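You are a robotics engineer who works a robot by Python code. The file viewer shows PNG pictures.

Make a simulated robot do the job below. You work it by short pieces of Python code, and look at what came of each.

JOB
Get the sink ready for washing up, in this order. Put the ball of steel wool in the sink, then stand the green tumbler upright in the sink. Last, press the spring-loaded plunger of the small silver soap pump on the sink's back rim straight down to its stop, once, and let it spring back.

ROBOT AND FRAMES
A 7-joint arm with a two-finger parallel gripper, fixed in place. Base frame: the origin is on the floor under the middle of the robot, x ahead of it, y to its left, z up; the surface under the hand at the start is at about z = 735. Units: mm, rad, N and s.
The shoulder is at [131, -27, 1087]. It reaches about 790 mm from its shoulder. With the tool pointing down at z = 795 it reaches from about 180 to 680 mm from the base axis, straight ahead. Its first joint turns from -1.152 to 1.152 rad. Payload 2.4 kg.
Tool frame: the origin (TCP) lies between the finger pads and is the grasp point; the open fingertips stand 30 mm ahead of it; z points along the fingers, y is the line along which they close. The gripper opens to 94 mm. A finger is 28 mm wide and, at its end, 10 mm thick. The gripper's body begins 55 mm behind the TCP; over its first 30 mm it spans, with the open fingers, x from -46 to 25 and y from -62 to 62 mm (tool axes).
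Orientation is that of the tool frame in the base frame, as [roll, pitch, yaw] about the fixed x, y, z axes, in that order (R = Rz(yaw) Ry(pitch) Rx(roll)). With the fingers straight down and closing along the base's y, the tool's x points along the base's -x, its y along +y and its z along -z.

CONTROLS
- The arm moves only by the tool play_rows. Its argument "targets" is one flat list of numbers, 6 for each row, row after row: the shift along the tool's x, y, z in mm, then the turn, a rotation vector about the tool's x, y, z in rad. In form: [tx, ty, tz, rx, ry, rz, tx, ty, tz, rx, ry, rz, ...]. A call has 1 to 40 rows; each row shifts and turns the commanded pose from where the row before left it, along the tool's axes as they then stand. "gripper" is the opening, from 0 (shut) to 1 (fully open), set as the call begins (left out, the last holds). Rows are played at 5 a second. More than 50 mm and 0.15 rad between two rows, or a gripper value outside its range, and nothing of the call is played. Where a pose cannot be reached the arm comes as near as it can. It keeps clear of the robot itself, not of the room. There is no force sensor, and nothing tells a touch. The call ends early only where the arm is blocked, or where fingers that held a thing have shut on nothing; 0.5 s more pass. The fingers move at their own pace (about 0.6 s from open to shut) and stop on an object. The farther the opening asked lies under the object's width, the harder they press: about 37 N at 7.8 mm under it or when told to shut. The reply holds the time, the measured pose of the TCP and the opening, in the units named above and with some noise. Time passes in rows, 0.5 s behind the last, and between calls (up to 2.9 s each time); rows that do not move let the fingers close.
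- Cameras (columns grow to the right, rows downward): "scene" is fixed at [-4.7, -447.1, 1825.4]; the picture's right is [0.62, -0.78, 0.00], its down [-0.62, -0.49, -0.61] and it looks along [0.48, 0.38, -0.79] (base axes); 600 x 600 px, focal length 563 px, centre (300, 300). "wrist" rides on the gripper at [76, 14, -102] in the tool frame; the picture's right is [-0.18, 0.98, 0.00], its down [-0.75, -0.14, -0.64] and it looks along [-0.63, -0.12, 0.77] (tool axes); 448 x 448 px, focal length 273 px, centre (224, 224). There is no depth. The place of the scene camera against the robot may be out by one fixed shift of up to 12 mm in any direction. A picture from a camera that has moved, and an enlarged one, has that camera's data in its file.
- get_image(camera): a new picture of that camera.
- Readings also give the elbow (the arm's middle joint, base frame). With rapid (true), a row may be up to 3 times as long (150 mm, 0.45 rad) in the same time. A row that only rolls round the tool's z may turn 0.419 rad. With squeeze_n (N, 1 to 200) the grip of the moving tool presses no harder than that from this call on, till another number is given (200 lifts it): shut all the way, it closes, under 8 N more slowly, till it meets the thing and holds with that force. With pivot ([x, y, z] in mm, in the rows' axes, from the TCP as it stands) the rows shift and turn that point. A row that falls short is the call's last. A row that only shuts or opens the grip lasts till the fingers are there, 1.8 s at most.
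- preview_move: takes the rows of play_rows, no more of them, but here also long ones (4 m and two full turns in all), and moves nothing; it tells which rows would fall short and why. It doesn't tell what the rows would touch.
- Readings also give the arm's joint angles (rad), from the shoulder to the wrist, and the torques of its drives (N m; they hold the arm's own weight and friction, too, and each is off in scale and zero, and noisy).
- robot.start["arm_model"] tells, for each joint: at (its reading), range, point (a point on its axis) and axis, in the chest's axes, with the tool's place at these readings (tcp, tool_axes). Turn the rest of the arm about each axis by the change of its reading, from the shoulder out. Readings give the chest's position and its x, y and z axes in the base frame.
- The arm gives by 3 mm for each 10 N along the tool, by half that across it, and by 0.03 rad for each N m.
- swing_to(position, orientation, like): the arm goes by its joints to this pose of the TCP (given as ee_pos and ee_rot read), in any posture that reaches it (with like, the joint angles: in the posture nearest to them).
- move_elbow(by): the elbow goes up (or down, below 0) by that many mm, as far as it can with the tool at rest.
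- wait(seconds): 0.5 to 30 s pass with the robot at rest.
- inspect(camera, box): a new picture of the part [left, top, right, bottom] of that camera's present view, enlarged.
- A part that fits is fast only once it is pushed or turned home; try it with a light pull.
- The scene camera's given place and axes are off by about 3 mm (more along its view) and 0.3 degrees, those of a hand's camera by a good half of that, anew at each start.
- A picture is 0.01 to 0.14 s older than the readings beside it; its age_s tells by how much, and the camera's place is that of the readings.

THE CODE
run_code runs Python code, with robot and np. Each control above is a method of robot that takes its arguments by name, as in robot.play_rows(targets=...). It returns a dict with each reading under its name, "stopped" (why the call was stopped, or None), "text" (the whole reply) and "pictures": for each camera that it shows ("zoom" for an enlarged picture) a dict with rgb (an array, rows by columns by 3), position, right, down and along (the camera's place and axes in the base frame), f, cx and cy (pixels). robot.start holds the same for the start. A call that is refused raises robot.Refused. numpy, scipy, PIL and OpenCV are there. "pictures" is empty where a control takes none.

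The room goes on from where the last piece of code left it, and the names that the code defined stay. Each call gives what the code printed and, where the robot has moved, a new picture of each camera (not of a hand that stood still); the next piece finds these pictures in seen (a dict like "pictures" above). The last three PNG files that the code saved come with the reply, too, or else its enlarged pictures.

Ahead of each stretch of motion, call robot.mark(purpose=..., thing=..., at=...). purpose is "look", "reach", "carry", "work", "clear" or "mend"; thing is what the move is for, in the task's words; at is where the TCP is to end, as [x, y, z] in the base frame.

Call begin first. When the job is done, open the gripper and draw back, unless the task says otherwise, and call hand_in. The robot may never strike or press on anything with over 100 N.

Request:
begin()

```text
The code runs in /workdir/runs/start0.
clock: 0.0
ee_pos: [421.6, -5.6, 1304.5]
ee_rot: [3.141, 0.001, -3.142]
gripper_width: 94.1
joint angles: [0.204, -0.279, 0.037, 1.276, 0.0, 1.829, 0.075]
joint torques: [0.05, -0.31, -4.34, -4.08, 0.03, 0.02, -0.07]
elbow: [168.0, -25.7, 1411.1]
chest position: [0.7, -0.0, 1120.7]
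chest axes: [[1.0, 0.0002, 0.0], [-0.0002, 1.0, 0.0], [0.0, 0.0, 1.0]]
at 0 s; pictures: scene, wrist
```

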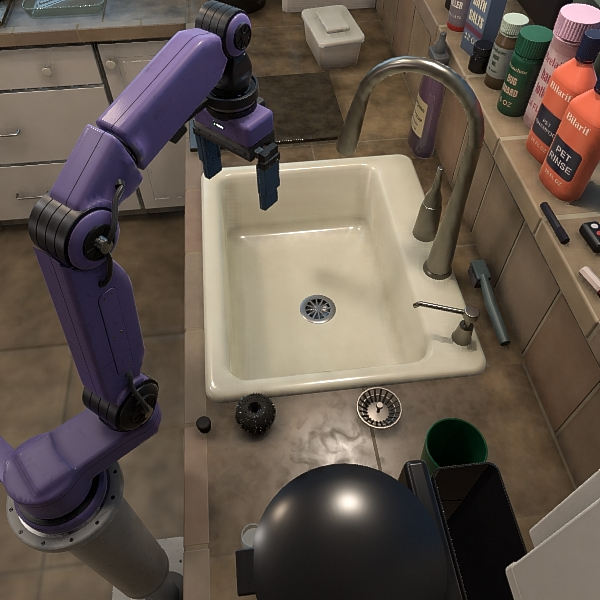

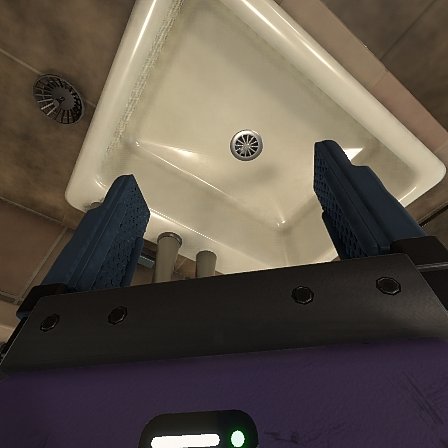

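```python
import numpy as np, json
from PIL import Image
s=robot.start
print(s.keys())
print(s['arm_model'])
for k,p in s['pictures'].items():
    print(k,{a:b for a,b in p.items() if a!='rgb'})
def save(p,name):
    Image.fromarray(np.asarray(p['rgb']).astype(np.uint8)).save(name)
Z={}
for n,b in dict(pump=[390,270,510,390],cup=[400,395,520,515],wool=[185,360,305,480]).items():
    r=robot.inspect(camera='scene',box=b)
    p=r['pictures']['zoom'];Z[n]=p
    print(n,p['rgb'].shape,{a:b for a,b in p.items() if a!='rgb'})
    save(p,n+'.png')
```

```text
dict_keys(['stopped', 'text', 'clock', 'ee_pos', 'ee_rot', 'gripper_width', 'joint angles', 'joint torques', 'elbow', 'chest position', 'chest axes', 'pictures', 'arm_model'])
{'at': [0.2049, -0.28013, 0.03735, 1.27566, 0.0, 1.82858, 0.07505], 'range': [[-1.11701, 1.11701], [-2.25147, 2.25147], [-1.46608, 2.05949], [0.03491, 2.56563], [-2.86234, 2.86234], [-2.00713, 2.00713], [-3.00197, 3.00197]], 'point': [[0.0, 0.0, -113.0], [131.2, -27.3, -33.0], [131.2, -27.3, 0.0], [168.5, -24.5, 290.0], [244.7, -18.7, 337.6], [420.9, -5.4, 384.1], [420.9, -5.4, 321.1]], 'axis': [[0.0, 0.0, -1.0], [0.0, 0.0, -1.0], [-0.0751, 0.9972, 0.0], [-0.0751, 0.9972, 0.0], [0.9642, 0.0726, 0.2549], [-0.0751, 0.9972, -0.0001], [0.0, -0.0001, -1.0]], 'slides': [False, False, False, False, False, False, False], 'tcp': [420.9, -5.5, 186.1], 'tool_axes': [[-1.0, -0.0002, 0.0], [-0.0002, 1.0, -0.0001], [0.0, -0.0001, -1.0]]}
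scene {'position': array([  -4.7, -447.1, 1825.4]), 'right': array([ 0.6209, -0.7839,  0.    ]), 'down': array([-0.6214, -0.4922, -0.6095]), 'along': array([ 0.4778,  0.3785, -0.7927]), 'f': 563.3, 'cx': 300.0, 'cy': 300.0, 'age_s': 0.034}
wrist {'position': array([ 344.2,    9.1, 1408.3]), 'right': array([1.847e-01, 9.828e-01, 1.000e-04]), 'down': array([ 0.7533, -0.1417,  0.6423]), 'along': array([ 0.6313, -0.1185, -0.7665]), 'f': 273.2, 'cx': 224.0, 'cy': 224.0, 'age_s': 0.027}
pump (600, 600, 3) {'position': array([  -4.7, -447.1, 1825.4]), 'right': array([ 0.6209, -0.7839,  0.    ]), 'down': array([-0.6214, -0.4922, -0.6095]), 'along': array([ 0.4778,  0.3785, -0.7927]), 'f': 2816.6, 'cx': -450.0, 'cy': 150.0, 'age_s': 0.034}
cup (600, 600, 3) {'position': array([  -4.7, -447.1, 1825.4]), 'right': array([ 0.6209, -0.7839,  0.    ]), 'down': array([-0.6214, -0.4922, -0.6095]), 'along': array([ 0.4778,  0.3785, -0.7927]), 'f': 2816.6, 'cx': -500.0, 'cy': -475.0, 'age_s': 0.034}
wool (600, 600, 3) {'position': array([  -4.7, -447.1, 1825.4]), 'right': array([ 0.6209, -0.7839,  0.    ]), 'down': array([-0.6214, -0.4922, -0.6095]), 'along': array([ 0.4778,  0.3785, -0.7927]), 'f': 2816.6, 'cx': 575.0, 'cy': -300.0, 'age_s': 0.034}
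at 0 s; pictures: pump.png, cup.png, wool.png
```

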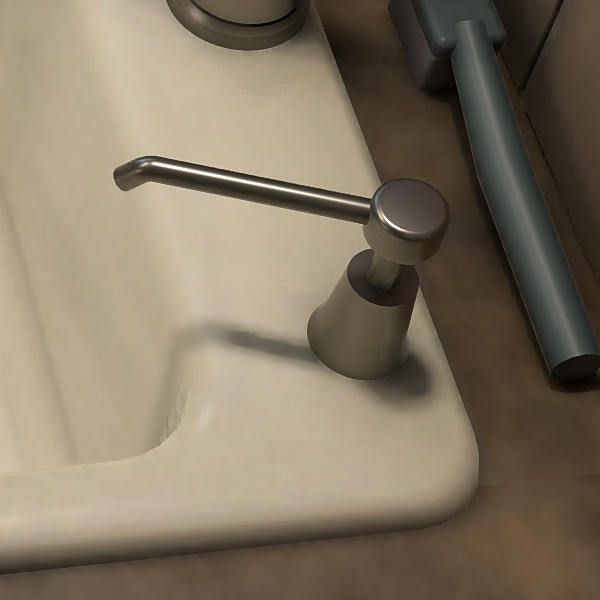

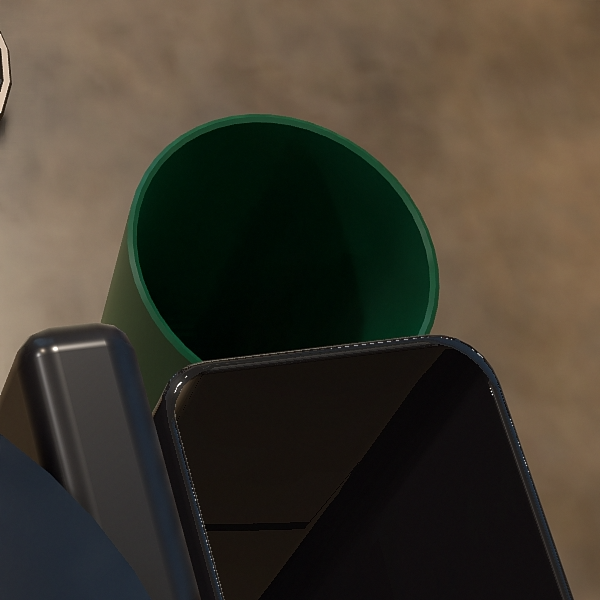

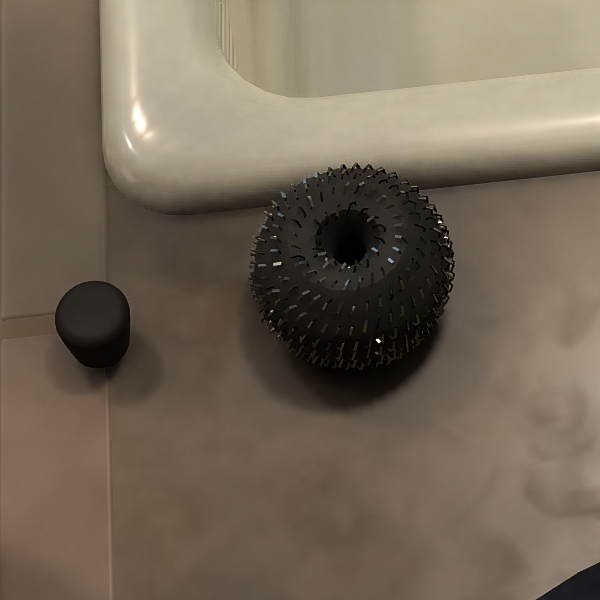

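```python
S=s['pictures']['scene'];W0=s['pictures']['wrist']
def ray(p,u,v):
    d=np.array(p['along'])+np.array(p['right'])*(u-p['cx'])/p['f']+np.array(p['down'])*(v-p['cy'])/p['f']
    return np.array(p['position'],float),d/np.linalg.norm(d)
def atz(p,u,v,z):
    o,d=ray(p,u,v);return o+d*(z-o[2])/d[2]
def proj(p,X):
    d=np.array(X,float)-p['position'];z=d@p['along']
    return np.stack([p['cx']+p['f']*(d@p['right'])/z,p['cy']+p['f']*(d@p['down'])/z],-1)
def tri(*obs):
    A=np.zeros((3,3));b=np.zeros(3);rs=[ray(*o) for o in obs]
    for o,d in rs:
        M=np.eye(3)-np.outer(d,d);A+=M;b+=M@o
    X=np.linalg.solve(A,b)
    return X.round(1),[round(float(np.linalg.norm(np.cross(X-o,d))),1) for o,d in rs]
print('drain',tri((S,317.5,308.5),(W0,246.5,145)))
print('strainer',tri((S,379,406),(W0,60,99)))
print('spout',tri((S,345,151),(W0,169,238)))
def zoom(cam,b,n):
    p=robot.inspect(camera=cam,box=b)['pictures']['zoom'];Z[n]=p;save(p,n+'.png');return p
zoom('wrist',[0,0,448,448],'w0')
zoom('scene',[180,130,520,470],'sink')
zoom('scene',[220,300,520,600],'cm')
```

```text
drain (array([635.4,  10.5, 768. ]), [2.8, 2.8])
strainer (array([ 425.3, -275. ,  944.6]), [4.6, 4.6])
spout (array([ 527.3,  -73.4, 1272.3]), [50.5, 50.5])
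at 0 s; pictures: w0.png, sink.png, cm.png
```

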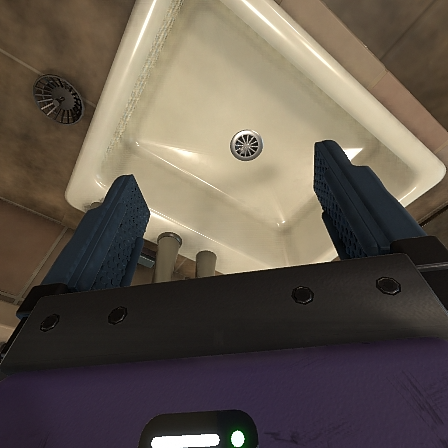

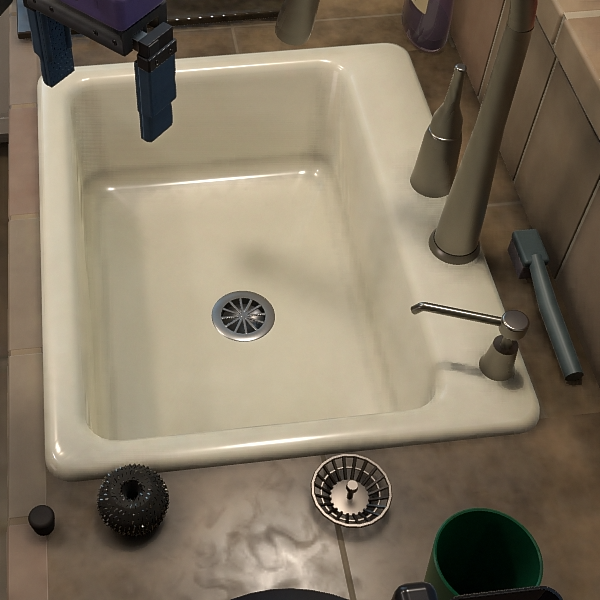

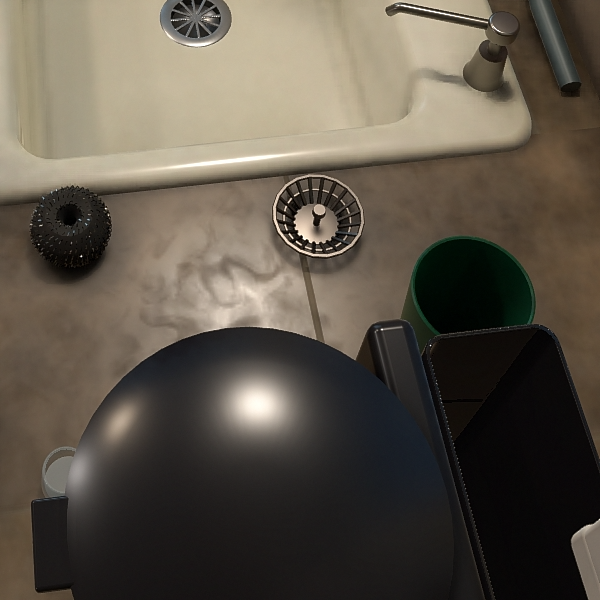

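```python
zoom('wrist',[20,60,100,140],'w_str')
zoom('wrist',[210,110,285,185],'w_drain')
zoom('wrist',[50,150,230,330],'w_fau')
```

```text
at 0 s; pictures: w_str.png, w_drain.png, w_fau.png
```

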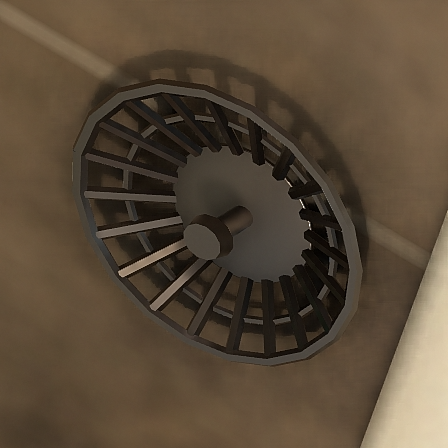

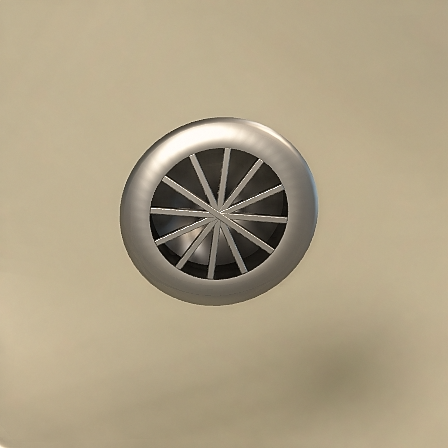

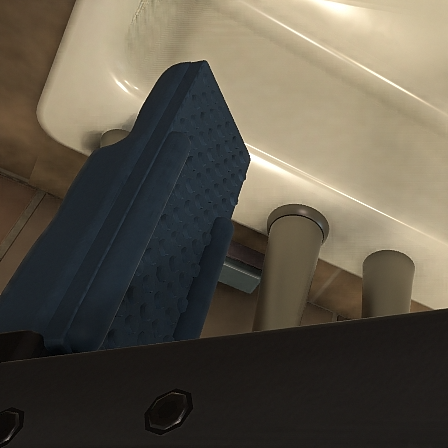

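```python
zoom('scene',[330,360,430,460],'s_str')
zoom('scene',[268,260,368,360],'s_drain')
zoom('scene',[180,100,300,220],'s_fing')
```

```text
at 0 s; pictures: s_str.png, s_drain.png, s_fing.png
```

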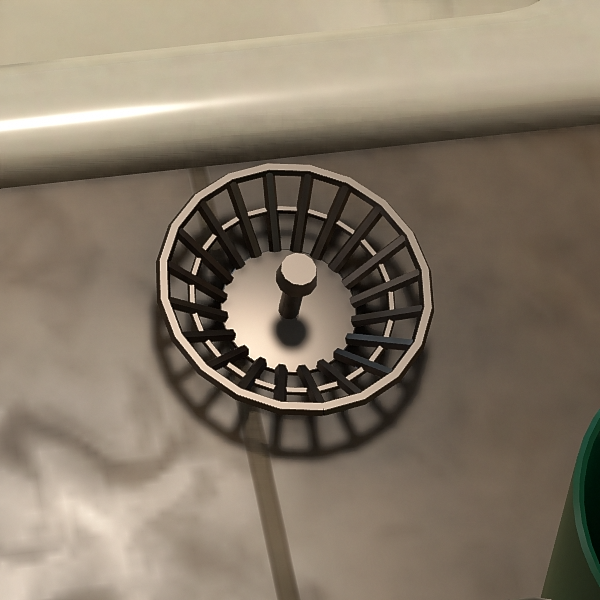

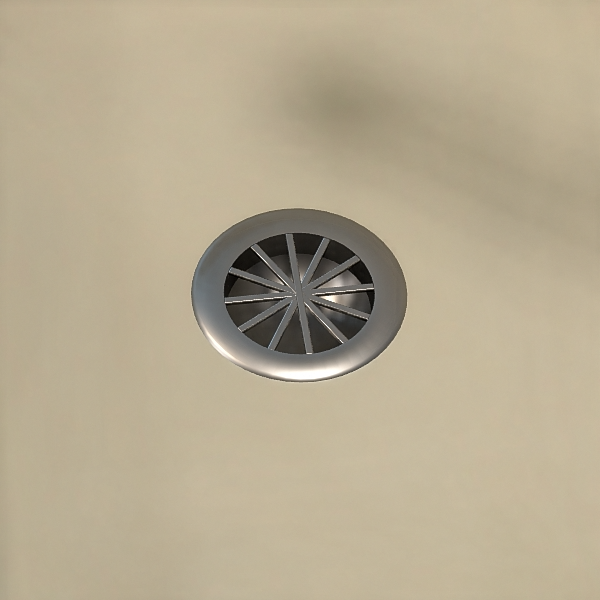

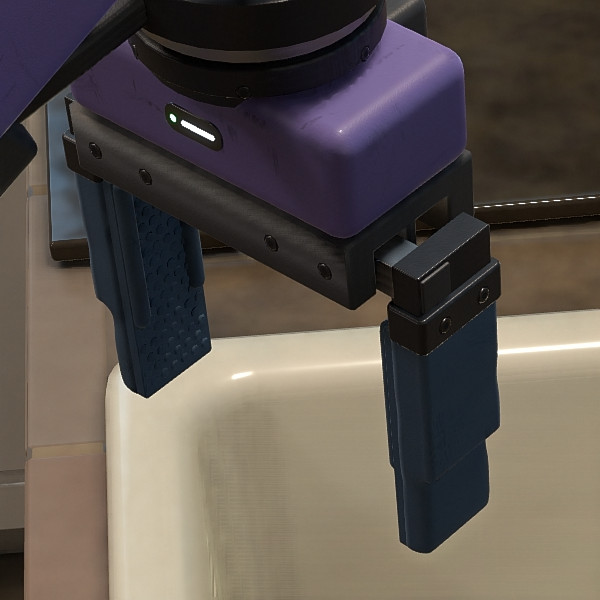

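```python
print('drain',tri((Z['s_drain'],300,294),(Z['w_drain'],218,213)))
print('strainer knob',tri((Z['s_str'],297,270),(Z['w_str'],202,241)))
for X in [(421.6-14,41.4,1274.5),(421.6+14,41.4,1274.5),(421.6-14,-52.6,1274.5),(421.6+14,-52.6,1274.5),(421.6-14,-62.6,1274.5),(421.6+14,-62.6,1274.5)]:
    print(X,proj(Z['s_fing'],X).round(),proj(Z['w_fau'],X).round(),proj(W0,X).round(1))
for uv in [(146,398),(211,349),(402,541),(425,553),(489,503)]:
    print(uv,atz(Z['s_fing'],*uv,1274.5).round(1))
for uv in [(205,60),(249,155)]:
    print(uv,atz(Z['w_fau'],*uv,1274.5).round(1))
for k in ['w0','w_str','w_drain','w_fau']: print({a:b for a,b in Z[k].items() if a!='rgb'})
```

```text
drain (array([638.4,  10.5, 763.5]), [2.1, 2.1])
strainer knob (array([ 425.6, -277.2,  954. ]), [1.9, 1.9])
(407.6, 41.4, 1274.5) [163. 446.] [646. -25.] [309.5 139.8]
(435.6, 41.4, 1274.5) [229. 396.] [644.  90.] [308.9 186.2]
(407.6, -52.6, 1274.5) [408. 588.] [211.  51.] [134.8 170.3]
(435.6, -52.6, 1274.5) [473. 533.] [256. 150.] [152.6 210.4]
(407.6, -62.6, 1274.5) [436. 604.] [169.  58.] [117.7 173.3]
(435.6, -62.6, 1274.5) [500. 548.] [217. 156.] [137.2 212.8]
(146, 398) [ 419.9   60.2 1274.5]
(211, 349) [ 448.    60.4 1274.5]
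(402, 541) [ 420.7  -38.9 1274.5]
(425, 553) [ 421.   -47.1 1274.5]
(489, 503) [ 448.   -48.1 1274.5]
(205, 60) [ 409.6  -54.8 1274.5]
(249, 155) [ 436.7  -54.7 1274.5]
{'position': array([ 344.2,    9.1, 1408.3]), 'right': array([1.847e-01, 9.828e-01, 1.000e-04]), 'down': array([ 0.7533, -0.1417,  0.6423]), 'along': array([ 0.6313, -0.1185, -0.7665]), 'f': 273.2, 'cx': 224.0, 'cy': 224.0, 'age_s': 0.027}
{'position': array([ 344.2,    9.1, 1408.3]), 'right': array([1.847e-01, 9.828e-01, 1.000e-04]), 'down': array([ 0.7533, -0.1417,  0.6423]), 'along': array([ 0.6313, -0.1185, -0.7665]), 'f': 1529.8, 'cx': 1142.4, 'cy': 918.4, 'age_s': 0.027}
{'position': array([ 344.2,    9.1, 1408.3]), 'right': array([1.847e-01, 9.828e-01, 1.000e-04]), 'down': array([ 0.7533, -0.1417,  0.6423]), 'along': array([ 0.6313, -0.1185, -0.7665]), 'f': 1631.8, 'cx': 83.6, 'cy': 681.0, 'age_s': 0.027}
{'position': array([ 344.2,    9.1, 1408.3]), 'right': array([1.847e-01, 9.828e-01, 1.000e-04]), 'down': array([ 0.7533, -0.1417,  0.6423]), 'along': array([ 0.6313, -0.1185, -0.7665]), 'f': 679.9, 'cx': 433.1, 'cy': 184.2, 'age_s': 0.027}
at 0 s; pictures: none, as the robot has not moved
```

```python
SH=np.array([-4.7,-7.5,-10.3])
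def cs(p):
    q=dict(p);q['position']=np.array(p['position'])+SH;return q
print('drain',tri((cs(Z['s_drain']),300,294),(Z['w_drain'],218,213)))
print('strainer knob',tri((cs(Z['s_str']),297,270),(Z['w_str'],202,241)))
print('strainer stem base',tri((cs(Z['s_str']),289,312),(Z['w_str'],243,216)))
print('faucet base',tri((cs(Z['sink']),454,246),(Z['w_fau'],298,226)))
Sc=cs(S)
for z in [900,915,930]:
  print(z)
  for n,uv in dict(sink_fl=(203,168),sink_fr=(207,400),sink_br=(487,372),sink_bl=(409,154),in_fl=(219,173),in_fr=(230,380),in_br=(428,360),in_bl=(372,164),wool=(255,418),black=(204,428),pump=(461.5,337),fau=(437.5,270),lever=(425,232)).items():
    print('  ',n,atz(Sc,*uv,z).round())
```

```text
drain (array([649.4,  11.5, 732.5]), [0.7, 0.7])
strainer knob (array([ 425.6, -284.7,  939.7]), [0.7, 0.7])
strainer stem base (array([ 426.1, -285.1,  912.9]), [0.7, 0.7])
faucet base (array([ 766.8, -204. ,  927.3]), [1.1, 1.1])
900
   sink_fl [718. 431. 900.]
   sink_fr [260. -27. 900.]
   sink_br [ 626. -396.  900.]
   sink_bl [1085.   56.  900.]
   in_fl [729. 386. 900.]
   in_fr [316. -32. 900.]
   in_br [ 580. -297.  900.]
   in_bl [993. 108. 900.]
   wool [ 287. -119.  900.]
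   black [217. -61. 900.]
   pump [ 666. -321.  900.]
   fau [ 788. -198.  900.]
   lever [ 869. -119.  900.]
915
   sink_fl [706. 416. 915.]
   sink_fr [255. -34. 915.]
   sink_br [ 616. -397.  915.]
   sink_bl [1067.   48.  915.]
   in_fl [717. 373. 915.]
   in_fr [310. -39. 915.]
   in_br [ 571. -299.  915.]
   in_bl [977.  99. 915.]
   wool [ 282. -124.  915.]
   black [214. -68. 915.]
   pump [ 655. -323.  915.]
   fau [ 775. -202.  915.]
   lever [ 855. -124.  915.]
930
   sink_fl [694. 402. 930.]
   sink_fr [251. -41. 930.]
   sink_br [ 605. -398.  930.]
   sink_bl [1049.   40.  930.]
   in_fl [705. 359. 930.]
   in_fr [305. -46. 930.]
   in_br [ 561. -302.  930.]
   in_bl [960.  90. 930.]
   wool [ 277. -130.  930.]
   black [210. -74. 930.]
   pump [ 644. -326.  930.]
   fau [ 762. -206.  930.]
   lever [ 841. -130.  930.]
at 0 s; pictures: none, as the robot has not moved
```

```python
from scipy.optimize import least_squares
U=np.array([1,-1,0])/2**.5;V=np.array([1,1,0])/2**.5
def uv(X): X=np.array(X);return np.array([X@U,X@V,X[2]]).round(1)
def circ(p,pts,z):
    P=np.array([atz(p,*q,z)[:2] for q in pts])
    A=np.c_[2*P,np.ones(len(P))];c=np.linalg.lstsq(A,(P**2).sum(1),rcond=None)[0]
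    r=np.sqrt(c[2]+c[0]**2+c[1]**2)
    return c[:2].round(1),round(2*r,1),(np.linalg.norm(P-c[:2],axis=1)-r).std().round(2)
rim=[(128,240),(140,185),(180,137),(255,114),(330,132),(400,190),(438,275),(432,325),(150,315),(185,355)]
for z in [990,1010,1030,1050,1070]:
    c=circ(cs(Z['cup']),rim,z);print(z,c,uv([*c[0],z]))
# wool
for z in [930,935,940,945]:
    X=atz(cs(Z['wool']),352,267,z);d=(X-Sc['position'])@Sc['along'];print('wool',X.round(1),uv(X),205/2816.6*d)
# faucet plane: v const
fb=np.array([766.8,-204,927]);print(uv(fb))
def atv(p,a,b,v):
    o,d=ray(p,a,b);return o+d*(v-o@V)/(d@V)
for q in [(437,268),(455,205),(472,130),(455,85),(410,64),(370,80),(354,120),(345,150)]:
    X=atv(Sc,*q,fb@V);print(q,X.round(),uv(X))
# coffee maker
for z in [1150,1200,1250,1300]:
    print(z,[uv(atz(Sc,*q,z)) for q in [(345,464),(254,545),(410,462),(438,468),(493,463),(237,552)]])
for z in [1350,1400,1450,1500]:
    print('cab',z,[uv(atz(Sc,*q,z)) for q in [(506,568),(531,531),(600,470)]])
```

```text
990 (array([ 414.8, -425.8]), np.float64(93.9), np.float64(0.4)) [594.4  -7.8 990. ]
1010 (array([ 404.5, -426.5]), np.float64(91.7), np.float64(0.39)) [ 587.6  -15.6 1010. ]
1030 (array([ 394.3, -427.2]), np.float64(89.4), np.float64(0.38)) [ 580.9  -23.3 1030. ]
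1050 (array([ 384. , -427.9]), np.float64(87.1), np.float64(0.37)) [ 574.1  -31.  1050. ]
1070 (array([ 373.7, -428.6]), np.float64(84.8), np.float64(0.36)) [ 567.3  -38.8 1070. ]
wool [ 284.1 -124.4  930. ] [288.9 112.9 930. ] 70.36838565837408
wool [ 282.4 -126.3  935. ] [289.  110.4 935. ] 69.97086907460742
wool [ 280.8 -128.2  940. ] [289.2 107.9 940. ] 69.57335249084076
wool [ 279.1 -130.   945. ] [289.3 105.4 945. ] 69.1758359070741
[686.5 398.  927. ]
(437, 268) [ 766. -203.  930.] [684.7 398.  930.5]
(455, 205) [ 765. -202. 1106.] [ 683.7  398.  1106.2]
(472, 130) [ 759. -196. 1268.] [ 675.2  398.  1268. ]
(455, 85) [ 726. -163. 1350.] [ 629.  398. 1350.]
(410, 64) [ 674. -111. 1388.] [ 555.4  398.  1387.7]
(370, 80) [ 635.  -72. 1367.] [ 500.1  398.  1367. ]
(354, 120) [ 622.  -59. 1302.] [ 481.8  398.  1302. ]
(345, 150) [ 615.  -52. 1247.] [ 471.5  398.  1247.2]
1150 [array([ 399.1,  -76.5, 1150. ]), array([ 283. , -156.8, 1150. ]), array([ 478.3,  -83.1, 1150. ]), array([ 510.2,  -94.4, 1150. ]), array([ 578.4,  -96. , 1150. ]), array([ 263.8, -162. , 1150. ])]
1200 [array([ 392.8,  -95.4, 1200. ]), array([ 285.4, -169.7, 1200. ]), array([ 466. , -101.5, 1200. ]), array([ 495.5, -112. , 1200. ]), array([ 558.6, -113.5, 1200. ]), array([ 267.6, -174.5, 1200. ])]
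1250 [array([ 386.4, -114.3, 1250. ]), array([ 287.8, -182.6, 1250. ]), array([ 453.7, -120. , 1250. ]), array([ 480.8, -129.5, 1250. ]), array([ 538.8, -130.9, 1250. ]), array([ 271.4, -186.9, 1250. ])]
1300 [array([ 380.1, -133.2, 1300. ]), array([ 290.1, -195.4, 1300. ]), array([ 441.4, -138.4, 1300. ]), array([ 466.2, -147.1, 1300. ]), array([ 519. , -148.4, 1300. ]), array([ 275.3, -199.4, 1300. ])]
cab 1350 [array([ 482.3, -247. , 1350. ]), array([ 511.1, -223.1, 1350. ]), array([ 587. , -182.1, 1350. ])]
cab 1400 [array([ 464.3, -255.7, 1400. ]), array([ 490. , -234.4, 1400. ]), array([ 557.8, -197.8, 1400. ])]
cab 1450 [array([ 446.3, -264.5, 1450. ]), array([ 468.9, -245.7, 1450. ]), array([ 528.5, -213.5, 1450. ])]
cab 1500 [array([ 428.3, -273.2, 1500. ]), array([ 447.8, -257. , 1500. ]), array([ 499.2, -229.2, 1500. ])]
at 0 s; pictures: none, as the robot has not moved
```

```python
zoom('scene',[380,380,600,600],'cab')
zoom('scene',[130,0,340,210],'hand')
zoom('scene',[320,20,600,300],'fau')
```

```text
at 0 s; pictures: cab.png, hand.png, fau.png
```

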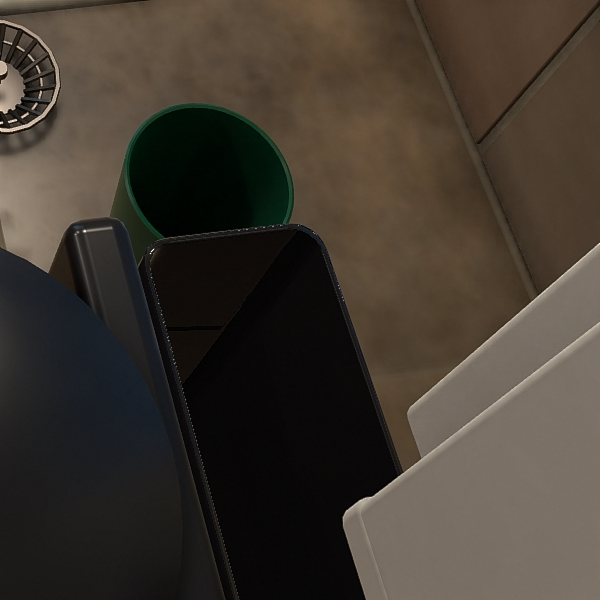

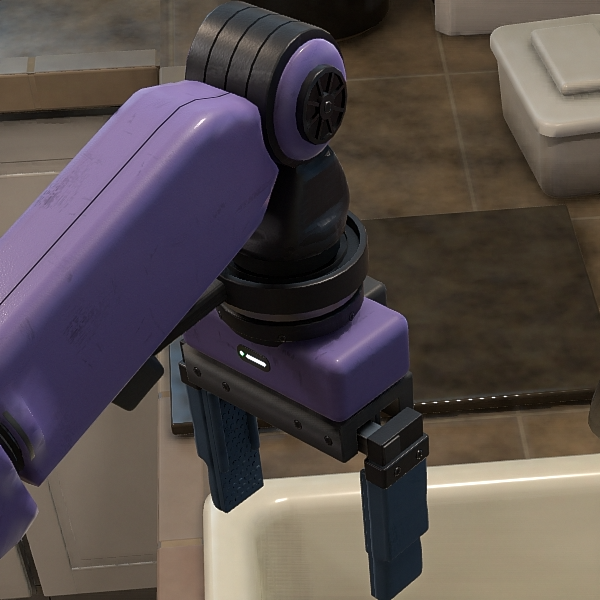

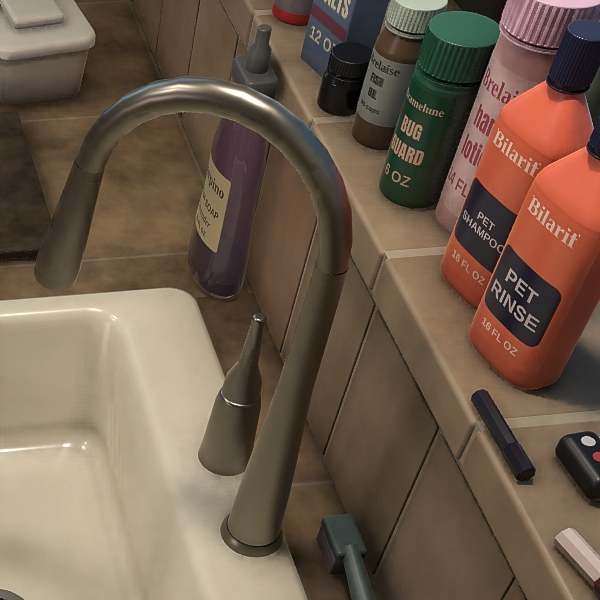

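```python
from scipy.spatial.transform import Rotation as Rot, Slerp
from scipy.interpolate import CubicSpline
R0=np.diag([-1.,1,-1])
def Ryaw(deg): return Rot.from_euler('z',deg,degrees=True).as_matrix()@R0
def W(u,v,z): return U*u+V*v+np.array([0,0,z])
cmd=[np.array(s['ee_pos'],float),Rot.from_euler('xyz',s['ee_rot']).as_matrix()]
def bez(P,n=400):
    P=np.array(P,float);t=np.linspace(0,1,n)[:,None,None];Q=np.repeat(P[None],n,0)
    while Q.shape[1]>1: Q=Q[:,:-1]*(1-t)+Q[:,1:]*t
    return Q[:,0]
def rounded(P,r):
    P=[np.array(p,float) for p in P];out=[P[0][None]]
    if np.isscalar(r): r=[r]*(len(P)-2)
    for i in range(1,len(P)-1):
        a,b=P[i-1]-P[i],P[i+1]-P[i];la,lb=np.linalg.norm(a),np.linalg.norm(b)
        ra=min(r[i-1],la*(1 if i==1 else .5));rb=min(r[i-1],lb*(1 if i==len(P)-2 else .5))
        out.append(bez([P[i]+a/la*ra,P[i],P[i]+b/lb*rb],40))
    out.append(P[-1][None]);return np.vstack(out)
def plan(C,R1,step=40,rstep=0.11,nmin=2,start=None,rspan=(0,1)):
    p0,Ra=start or cmd
    L=np.r_[0,np.cumsum(np.linalg.norm(np.diff(C,axis=0),axis=1))]
    ang=Rot.from_matrix(Ra.T@R1).magnitude()
    n=nmin
    while True:
        k=np.arange(n)+.5;w=np.minimum(1,np.minimum(k,n-k)/2.5);w/=w.sum()
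        if w.max()*L[-1]<=step and w.max()*ang/(rspan[1]-rspan[0])<=rstep: break
        n+=1
    f=np.clip(np.cumsum(w),0,1);sl=Slerp([0,1],Rot.from_matrix([Ra,R1]))
    return [(np.array([np.interp(a*L[-1],L,C[:,j]) for j in range(3)]),sl(np.clip((a-rspan[0])/(rspan[1]-rspan[0]),0,1)).as_matrix()) for a in f]
def rows(poses,start=None):
    p,R=start or cmd;out=[]
    for q,Rq in poses:
        out+=list(R.T@(q-p))+list(Rot.from_matrix(R.T@Rq).as_rotvec());p,R=q,Rq
    return [float(x) for x in out]
log=[]
def play(poses,**kw):
    r=robot.play_rows(targets=rows(poses),**kw);log.append(r)
    print(r['text'])
    if r['stopped'] is None: cmd[0],cmd[1]=poses[-1][0].copy(),poses[-1][1].copy()
    else: print('STOPPED',r['stopped'])
    print('cmd',cmd[0].round(1),'err',(np.array(r['ee_pos'])-cmd[0]).round(1))
    return r
for q in [(170,214),(230,211),(500,181)]: print(uv(atz(cs(Z['wool']),*q,910)))
print('cap',uv(atz(cs(Z['wool']),97,340,910)))
pre=np.array([282,-126,1045.])
C=bez([cmd[0],pre+[0,0,110],pre])
P=plan(C,Ryaw(10))
print(len(P))
print(robot.preview_move(targets=rows(P+[(np.array([282,-126,948.]),Ryaw(10))])))
```

```text
[225.4 150.9 910. ]
[246.6 149.6 910. ]
[343.2 150.4 910. ]
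cap [199.  105.5 910. ]
11
{'stopped': None, 'text': 'every row is in reach', 'every row is in reach': '', 'pictures': {}}
at 0 s; pictures: scene, wrist
```

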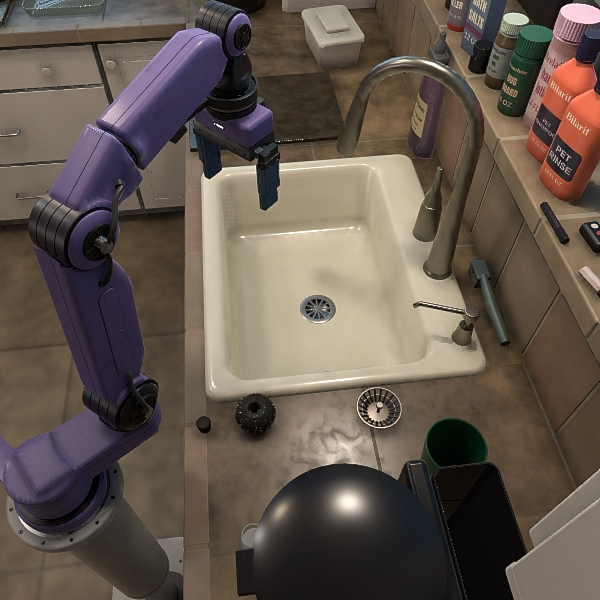

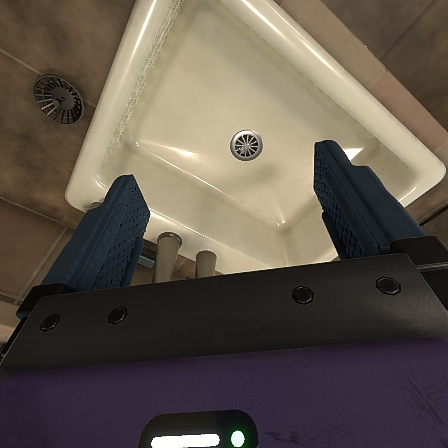

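```python
P=plan(C,Ryaw(20))
pv=robot.preview_move(targets=rows(P+[(np.array([282,-126,946.]),Ryaw(20))]));print(pv['text'])
if 'every row' in pv['text']:
    robot.mark(purpose='reach',thing='ball of steel wool',at=[282,-126,947])
    r=play(P,gripper=1.0)
```

```text
every row is in reach
clock: 2.6
ee_pos: [280.1, -126.5, 1047.5]
ee_rot: [3.136, -0.003, -2.795]
gripper_width: 94.1
joint angles: [0.623, -0.351, -0.211, 2.534, 0.002, 0.826, -0.62]
joint torques: [0.28, -0.09, -2.28, -3.67, -0.06, 0.12, -0.05]
elbow: [73.3, -67.1, 1409.9]
joints allow a turn about the tool's z of: [4.014, -2.618]
chest position: [0.7, -0.0, 1120.7]
chest axes: [[1.0, 0.0, 0.0], [0.0, 1.0, 0.0], [0.0, 0.0, 1.0]]
cmd [ 282. -126. 1045.] err [-1.9 -0.5  2.5]
at 3 s; pictures: scene, wrist
```

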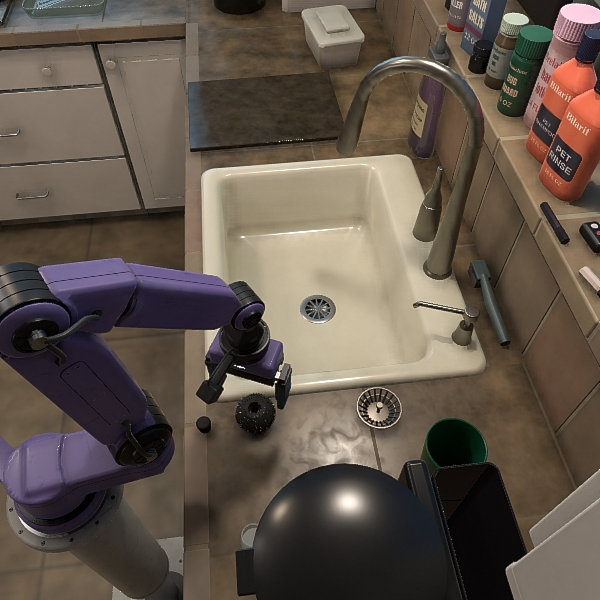

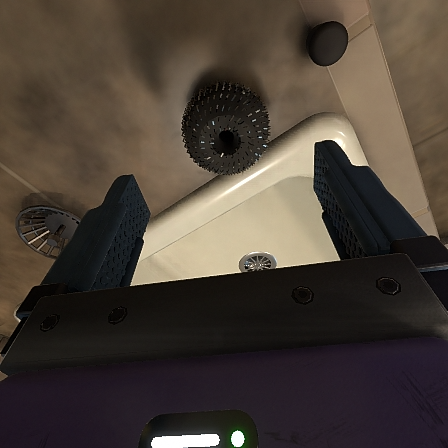

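```python
W1=seen['wrist']
p=zoom('wrist',[166,68,286,188],'w_wool')
print(tri((cs(Z['wool']),352,267),(W1,226,129)))
print('hole',tri((cs(Z['wool']),347,238),(W1,227,141)))
print('cap',tri((cs(Z['wool']),93,313),(W1,329,43)))
print('drain',tri((cs(Z['s_drain']),300,294),(Z['w_drain'],218,213),(W1,257.5,264)))
zoom('scene',[180,290,320,430],'hand1')
```

```text
(array([ 285.5, -123.5,  928.1]), [0.8, 0.8])
hole (array([ 285.8, -123.1,  950.1]), [1.3, 1.3])
cap (array([217.3, -63.9, 925.8]), [1.0, 1.0])
drain (array([648.9,  11.2, 733.8]), [1.0, 0.6, 0.4])
at 3 s; pictures: w_wool.png, hand1.png
```

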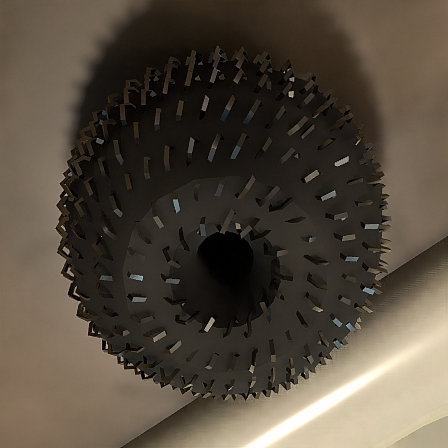

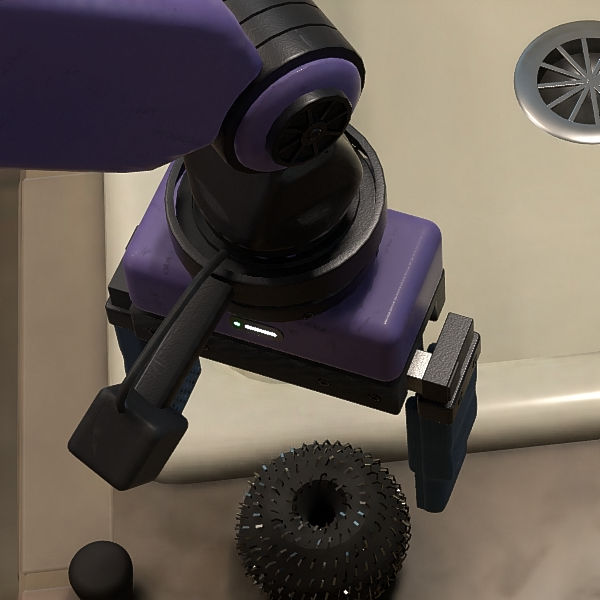

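```python
g=np.array([286.3,-123.6,945.])
robot.mark(purpose='reach',thing='ball of steel wool',at=g.tolist())
r=play(plan(bez([cmd[0],g+[0,0,50],g]),Ryaw(20),step=30))
if r['stopped'] is None and np.linalg.norm(np.array(r['ee_pos'])-g)<6:
    r=play([(cmd[0],cmd[1])],gripper=0.0,squeeze_n=18)
```

```text
clock: 4.2
ee_pos: [285.6, -123.7, 948.1]
ee_rot: [3.139, -0.004, -2.79]
gripper_width: 93.7
joint angles: [0.986, -0.929, 0.271, 2.553, 0.005, 0.323, -0.414]
joint torques: [-1.13, -0.86, -4.0, -2.14, 0.18, -0.38, 0.1]
elbow: [175.8, -117.6, 1393.8]
joints allow a turn about the tool's z of: [3.316, -2.618]
chest position: [0.6, -0.1, 1120.7]
chest axes: [[1.0, 0.0, 0.0], [0.0, 1.0, 0.0001], [0.0, -0.0001, 1.0]]
cmd [ 286.3 -123.6  945. ] err [-0.7 -0.1  3.1]
clock: 6.2
ee_pos: [286.0, -123.5, 947.6]
ee_rot: [3.139, -0.002, -2.79]
gripper_width: 66.5
joint angles: [0.984, -0.927, 0.272, 2.553, 0.009, 0.319, -0.417]
joint torques: [0.1, -0.2, -3.86, -1.91, -0.01, -0.07, -0.03]
elbow: [177.2, -116.9, 1391.9]
joints allow a turn about the tool's z of: [3.316, -2.618]
chest position: [0.7, -0.0, 1120.7]
chest axes: [[1.0, 0.0, 0.0], [0.0, 1.0, 0.0], [0.0, 0.0, 1.0]]
cmd [ 286.3 -123.6  945. ] err [-0.3  0.1  2.6]
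at 6 s; pictures: scene, wrist
```

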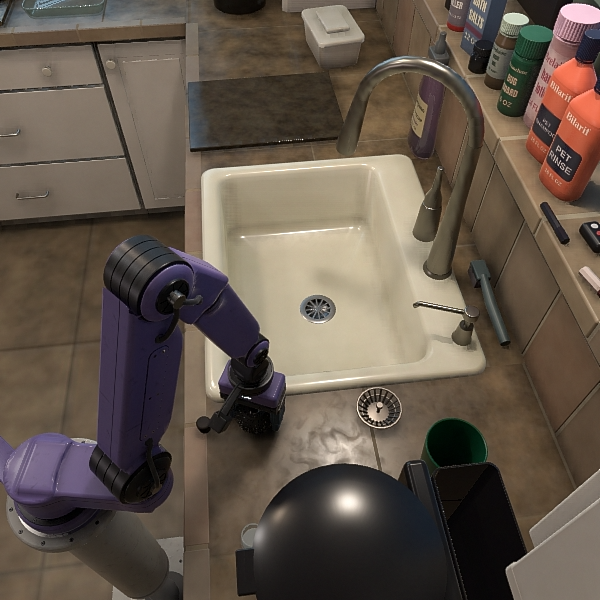

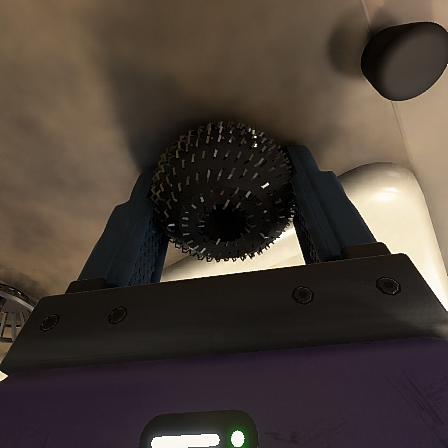

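```python
import cv2
cmd[0]=cmd[0]+[0,0,2.3]
W2=seen['wrist']
def ortho(p,ur,vr,z,res=1.0):
    uu,vv=np.meshgrid(np.arange(*ur,res),np.arange(vr[1],vr[0],-res))
    X=uu[...,None]*U+vv[...,None]*V+np.array([0,0,z])
    q=proj(p,X).astype(np.float32)-0.5
    return cv2.remap(np.asarray(p['rgb']).astype(np.uint8),q[...,0],q[...,1],cv2.INTER_LINEAR)
def sweep(pa,pb,ur,vr,zs,s1=1.5,s2=8):
    out=[]
    for z in zs:
        im=[]
        for p in (pa,pb):
            a=np.log(ortho(p,ur,vr,z).astype(np.float32).mean(2)+5);a=cv2.GaussianBlur(a,(0,0),s1)-cv2.GaussianBlur(a,(0,0),s2);a=a[6:-6,6:-6];im.append((a-a.mean())/a.std())
        out.append((im[0]*im[1]).mean())
    i=int(np.argmax(out));return zs[i],round(float(out[i]),2)
zs=np.arange(885,925,1.)
print(sweep(cs(Z['wool']),W1,(330,390),(40,135),zs))
print(sweep(cs(Z['s_str']),W1,(400,450),(40,135),zs))
print(sweep(cs(Z['sink']),W0,(555,680),(60,140),zs))
print('trim',tri((cs(Z['wool']),2,329),(W1,369,18)))
zs=np.arange(715,765,1.)
print(sweep(cs(Z['sink']),W0,(300,420),(300,420),zs,2,10))
print(sweep(cs(Z['sink']),W0,(440,570),(300,410),zs,2,10))
Image.fromarray(np.hstack([ortho(W0,(200,760),(100,820),735),ortho(cs(Z['sink']),(200,760),(100,820),735),ortho(cs(Z['sink']),(200,760),(100,820),920)])).save('o.png')
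```

```text
(np.float64(903.0), 0.03)
(np.float64(899.0), 0.06)
(np.float64(901.0), 0.19)
trim (array([199.2, -33.9, 904.2]), [0.8, 0.8])
(np.float64(736.0), 0.81)
(np.float64(715.0), 0.02)
at 6 s; pictures: o.png
```

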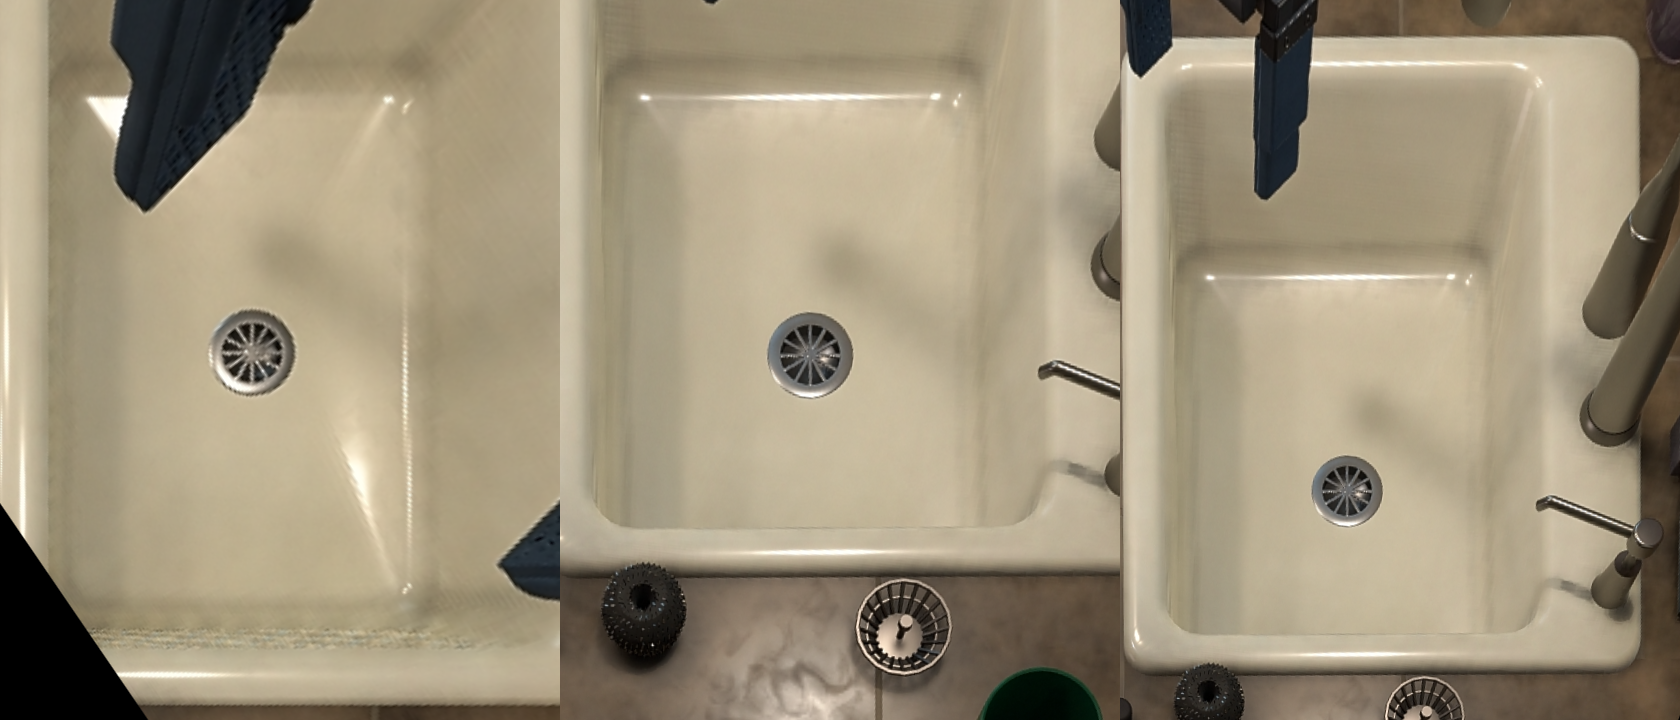

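```python
tgt=W(495,325,782)
C=rounded([cmd[0],cmd[0]+[0,0,75],W(495,325,1010),tgt],[50,90])
P=plan(C,Ryaw(-40),step=42,rspan=(0.05,0.8))
pv=robot.preview_move(targets=rows(P));print(len(P),pv['text'])
if 'every row' in pv['text']:
    robot.mark(purpose='carry',thing='ball of steel wool',at=tgt.tolist())
    r=play(P)
```

```text
16 every row is in reach
clock: 9.9
ee_pos: [578.3, -119.6, 782.6]
ee_rot: [3.139, -0.003, 2.45]
gripper_width: 66.4
joint angles: [0.539, -0.428, 1.267, 1.243, 0.005, 0.632, 0.576]
joint torques: [0.21, -0.04, -10.03, -2.98, -0.03, -0.03, -0.1]
elbow: [398.5, -103.9, 1178.8]
joints allow a turn about the tool's z of: [2.443, -3.665]
chest position: [0.7, -0.0, 1120.7]
chest axes: [[1.0, 0.0, 0.0], [0.0, 1.0, 0.0], [0.0, 0.0, 1.0]]
cmd [ 579.8 -120.2  782. ] err [-1.5  0.6  0.6]
at 10 s; pictures: scene, wrist
```

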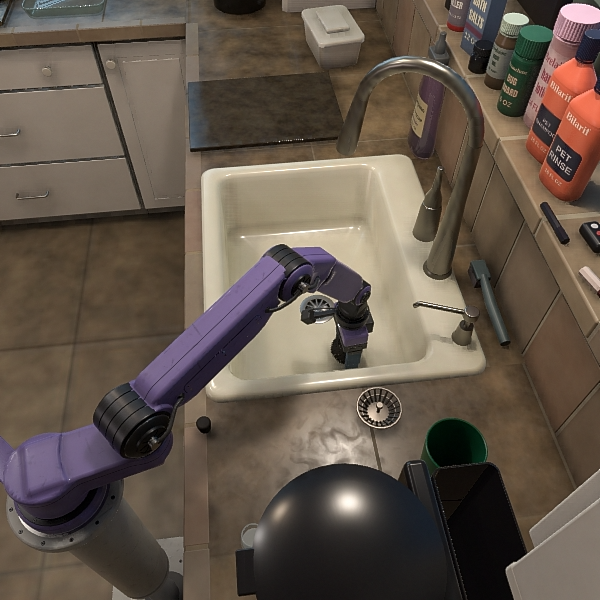

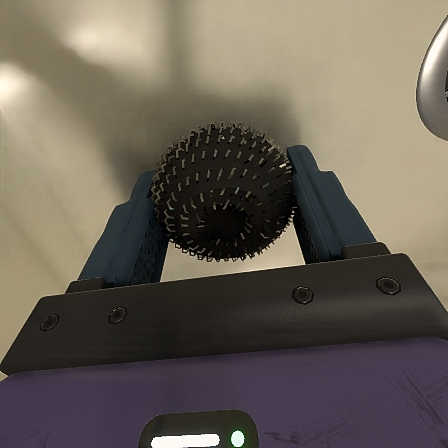

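```python
robot.mark(purpose='clear',thing='ball of steel wool',at=cmd[0].tolist())
r=play([(cmd[0],cmd[1])],gripper=0.92)
pre=W(580,22,1120)
C=rounded([cmd[0],W(495,325,1020),W(572,50,1135),pre],[110,30])
P=plan(C,Ryaw(-45),step=45,rspan=(0.3,1))
pv=robot.preview_move(targets=rows(P));print(len(P),pv['text'])
if 'every row' in pv['text'] and r['gripper_width']>80:
    robot.mark(purpose='reach',thing='green tumbler',at=pre.tolist())
    r=play(P)
```

```text
clock: 10.6
ee_pos: [578.4, -119.6, 782.6]
ee_rot: [3.139, -0.003, 2.45]
gripper_width: 86.4
joint angles: [0.539, -0.428, 1.267, 1.243, 0.005, 0.632, 0.576]
joint torques: [0.1, -0.26, -9.85, -2.98, 0.01, 0.05, -0.04]
elbow: [398.5, -103.9, 1178.8]
joints allow a turn about the tool's z of: [2.443, -3.665]
chest position: [0.7, -0.0, 1120.7]
chest axes: [[1.0, 0.0, 0.0], [0.0, 1.0, 0.0], [0.0, 0.0, 1.0]]
cmd [ 579.8 -120.2  782. ] err [-1.4  0.6  0.6]
15 every row is in reach
clock: 14.5
ee_pos: [426.7, -398.3, 1117.3]
ee_rot: [3.14, -0.002, 2.356]
gripper_width: 86.4
joint angles: [0.913, -0.211, 0.585, 1.204, 0.0, 1.354, 0.084]
joint torques: [0.03, 0.19, -8.01, -4.72, 0.07, 0.1, -0.03]
elbow: [220.4, -225.2, 1351.0]
joints allow a turn about the tool's z of: [2.967, -3.142]
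chest position: [0.7, -0.0, 1120.7]
chest axes: [[1.0, 0.0, 0.0], [0.0, 1.0, 0.0], [0.0, 0.0, 1.0]]
cmd [ 425.7 -394.6 1120. ] err [ 1.  -3.7 -2.7]
at 14 s; pictures: scene, wrist
```

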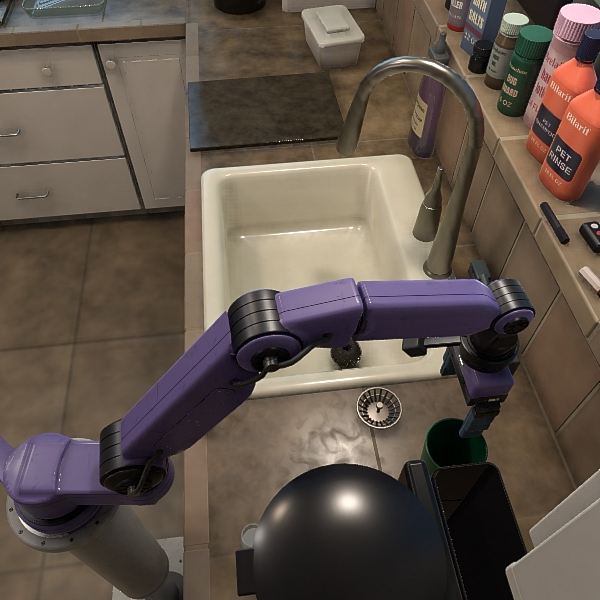

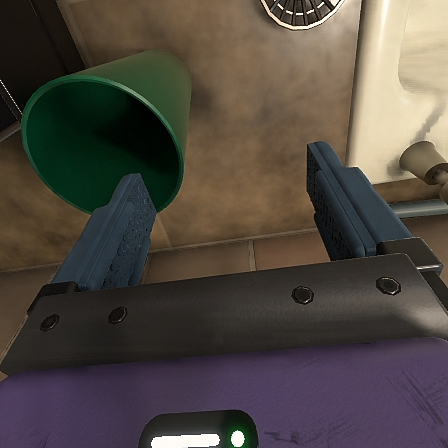

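```python
rr=robot.get_image(camera='wrist');print(rr['text']);W3=rr['pictures']['wrist']
p=zoom('wrist',[10,35,210,235],'w_cup');print(p['position'],seen['wrist']['position'])
p=zoom('wrist',[368,120,448,200],'w_pump3')
rimw=[(23,125),(35,91),(70,75),(110,80),(150,104),(175,140),(183,175),(172,204),(40,180),(70,205)]
for z in [1020,1030,1040,1050,1060,1070,1080]:
    print(z,circ(cs(Z['cup']),rim,z),circ(W3,rimw,z))
```

```text
taken
[ 382.  -332.6 1220.7] [ 382.  -332.6 1220.7]
1020 (array([ 399.4, -426.8]), np.float64(90.5), np.float64(0.38)) (array([ 361.5, -471.2]), np.float64(124.3), np.float64(0.94))
1030 (array([ 394.3, -427.2]), np.float64(89.4), np.float64(0.38)) (array([ 362.5, -464.3]), np.float64(118.1), np.float64(0.89))
1040 (array([ 389.1, -427.5]), np.float64(88.2), np.float64(0.37)) (array([ 363.5, -457.4]), np.float64(111.9), np.float64(0.85))
1050 (array([ 384. , -427.9]), np.float64(87.1), np.float64(0.37)) (array([ 364.6, -450.5]), np.float64(105.7), np.float64(0.8))
1060 (array([ 378.8, -428.2]), np.float64(86.0), np.float64(0.36)) (array([ 365.6, -443.6]), np.float64(99.6), np.float64(0.75))
1070 (array([ 373.7, -428.6]), np.float64(84.8), np.float64(0.36)) (array([ 366.6, -436.7]), np.float64(93.4), np.float64(0.71))
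1080 (array([ 368.6, -428.9]), np.float64(83.7), np.float64(0.35)) (array([ 367.6, -429.8]), np.float64(87.2), np.float64(0.66))
at 14 s; pictures: w_cup.png, w_pump3.png
```

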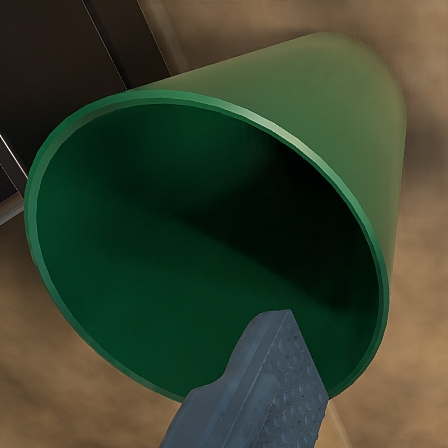

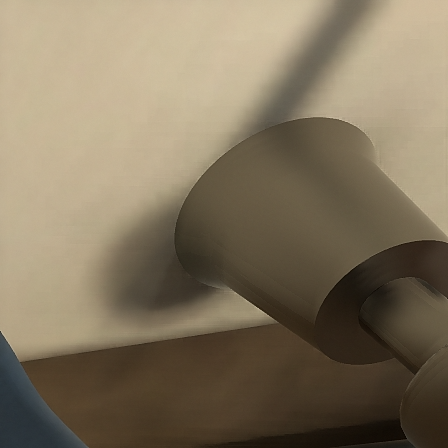

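```python
rimz=[(24,205),(35,155),(75,110),(140,89),(220,99),(300,140),(360,205),(389,290),(372,365),(45,285),(100,356),(150,390)]
for z in [1078,1081,1084,1087]:
    print(z,circ(cs(Z['cup']),rim,z),circ(Z['w_cup'],rimz,z))
print('base',circ(Z['w_cup'],[(310,34),(335,33),(370,48),(396,80),(406,115)],905))
for q in [(57,0),(85,66),(21,128),(0,139)]: print('cm base',uv(atz(W3,*q,903)))
for q in [(410,462),(438,468),(493,463),(345,464)]:
    print([uv(atv(Sc,*q,v)) for v in (-120,-135,-150)])
print('strainer',uv(atz(W3,300,29,925)))
p=zoom('scene',[400,395,520,515],'cup2')
Image.fromarray(np.hstack([Z['cup']['rgb'],p['rgb']]).astype(np.uint8)).save('cmp.png')
p=zoom('wrist',[0,0,160,160],'w_cm')
Image.fromarray((255*(np.asarray(p['rgb'])/255.)**.5).astype(np.uint8)).save('w_cm.png')
```

```text
1078 (array([ 369.6, -428.9]), np.float64(83.9), np.float64(0.35)) (array([ 367.5, -430.7]), np.float64(88.7), np.float64(0.23))
1081 (array([ 368., -429.]), np.float64(83.6), np.float64(0.35)) (array([ 367.8, -428.6]), np.float64(86.8), np.float64(0.22))
1084 (array([ 366.5, -429.1]), np.float64(83.2), np.float64(0.35)) (array([ 368.1, -426.6]), np.float64(84.9), np.float64(0.22))
1087 (array([ 365. , -429.2]), np.float64(82.9), np.float64(0.35)) (array([ 368.4, -424.5]), np.float64(83.1), np.float64(0.21))
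base (array([ 367.3, -431.6]), np.float64(65.9), np.float64(0.07))
cm base [ 480.5 -113.7  903. ]
cm base [ 533.3 -115.3  903. ]
cm base [ 578.4 -221.3  903. ]
cm base [ 585.7 -254.9  903. ]
[array([ 453.7, -120. , 1250.1]), array([ 443.7, -135. , 1290.8]), array([ 433.7, -150. , 1331.6])]
[array([ 488.8, -120. , 1222.9]), array([ 476.3, -135. , 1265.6]), array([ 463.7, -150. , 1308.2])]
[array([ 551.2, -120. , 1218.7]), array([ 534.2, -135. , 1261.7]), array([ 517.1, -150. , 1304.7])]
[array([ 384.5, -120. , 1265.1]), array([ 379.5, -135. , 1304.7]), array([ 374.5, -150. , 1344.3])]
strainer [539.9  96.4 925. ]
at 14 s; pictures: cup2.png, cmp.png, w_cm.png
```

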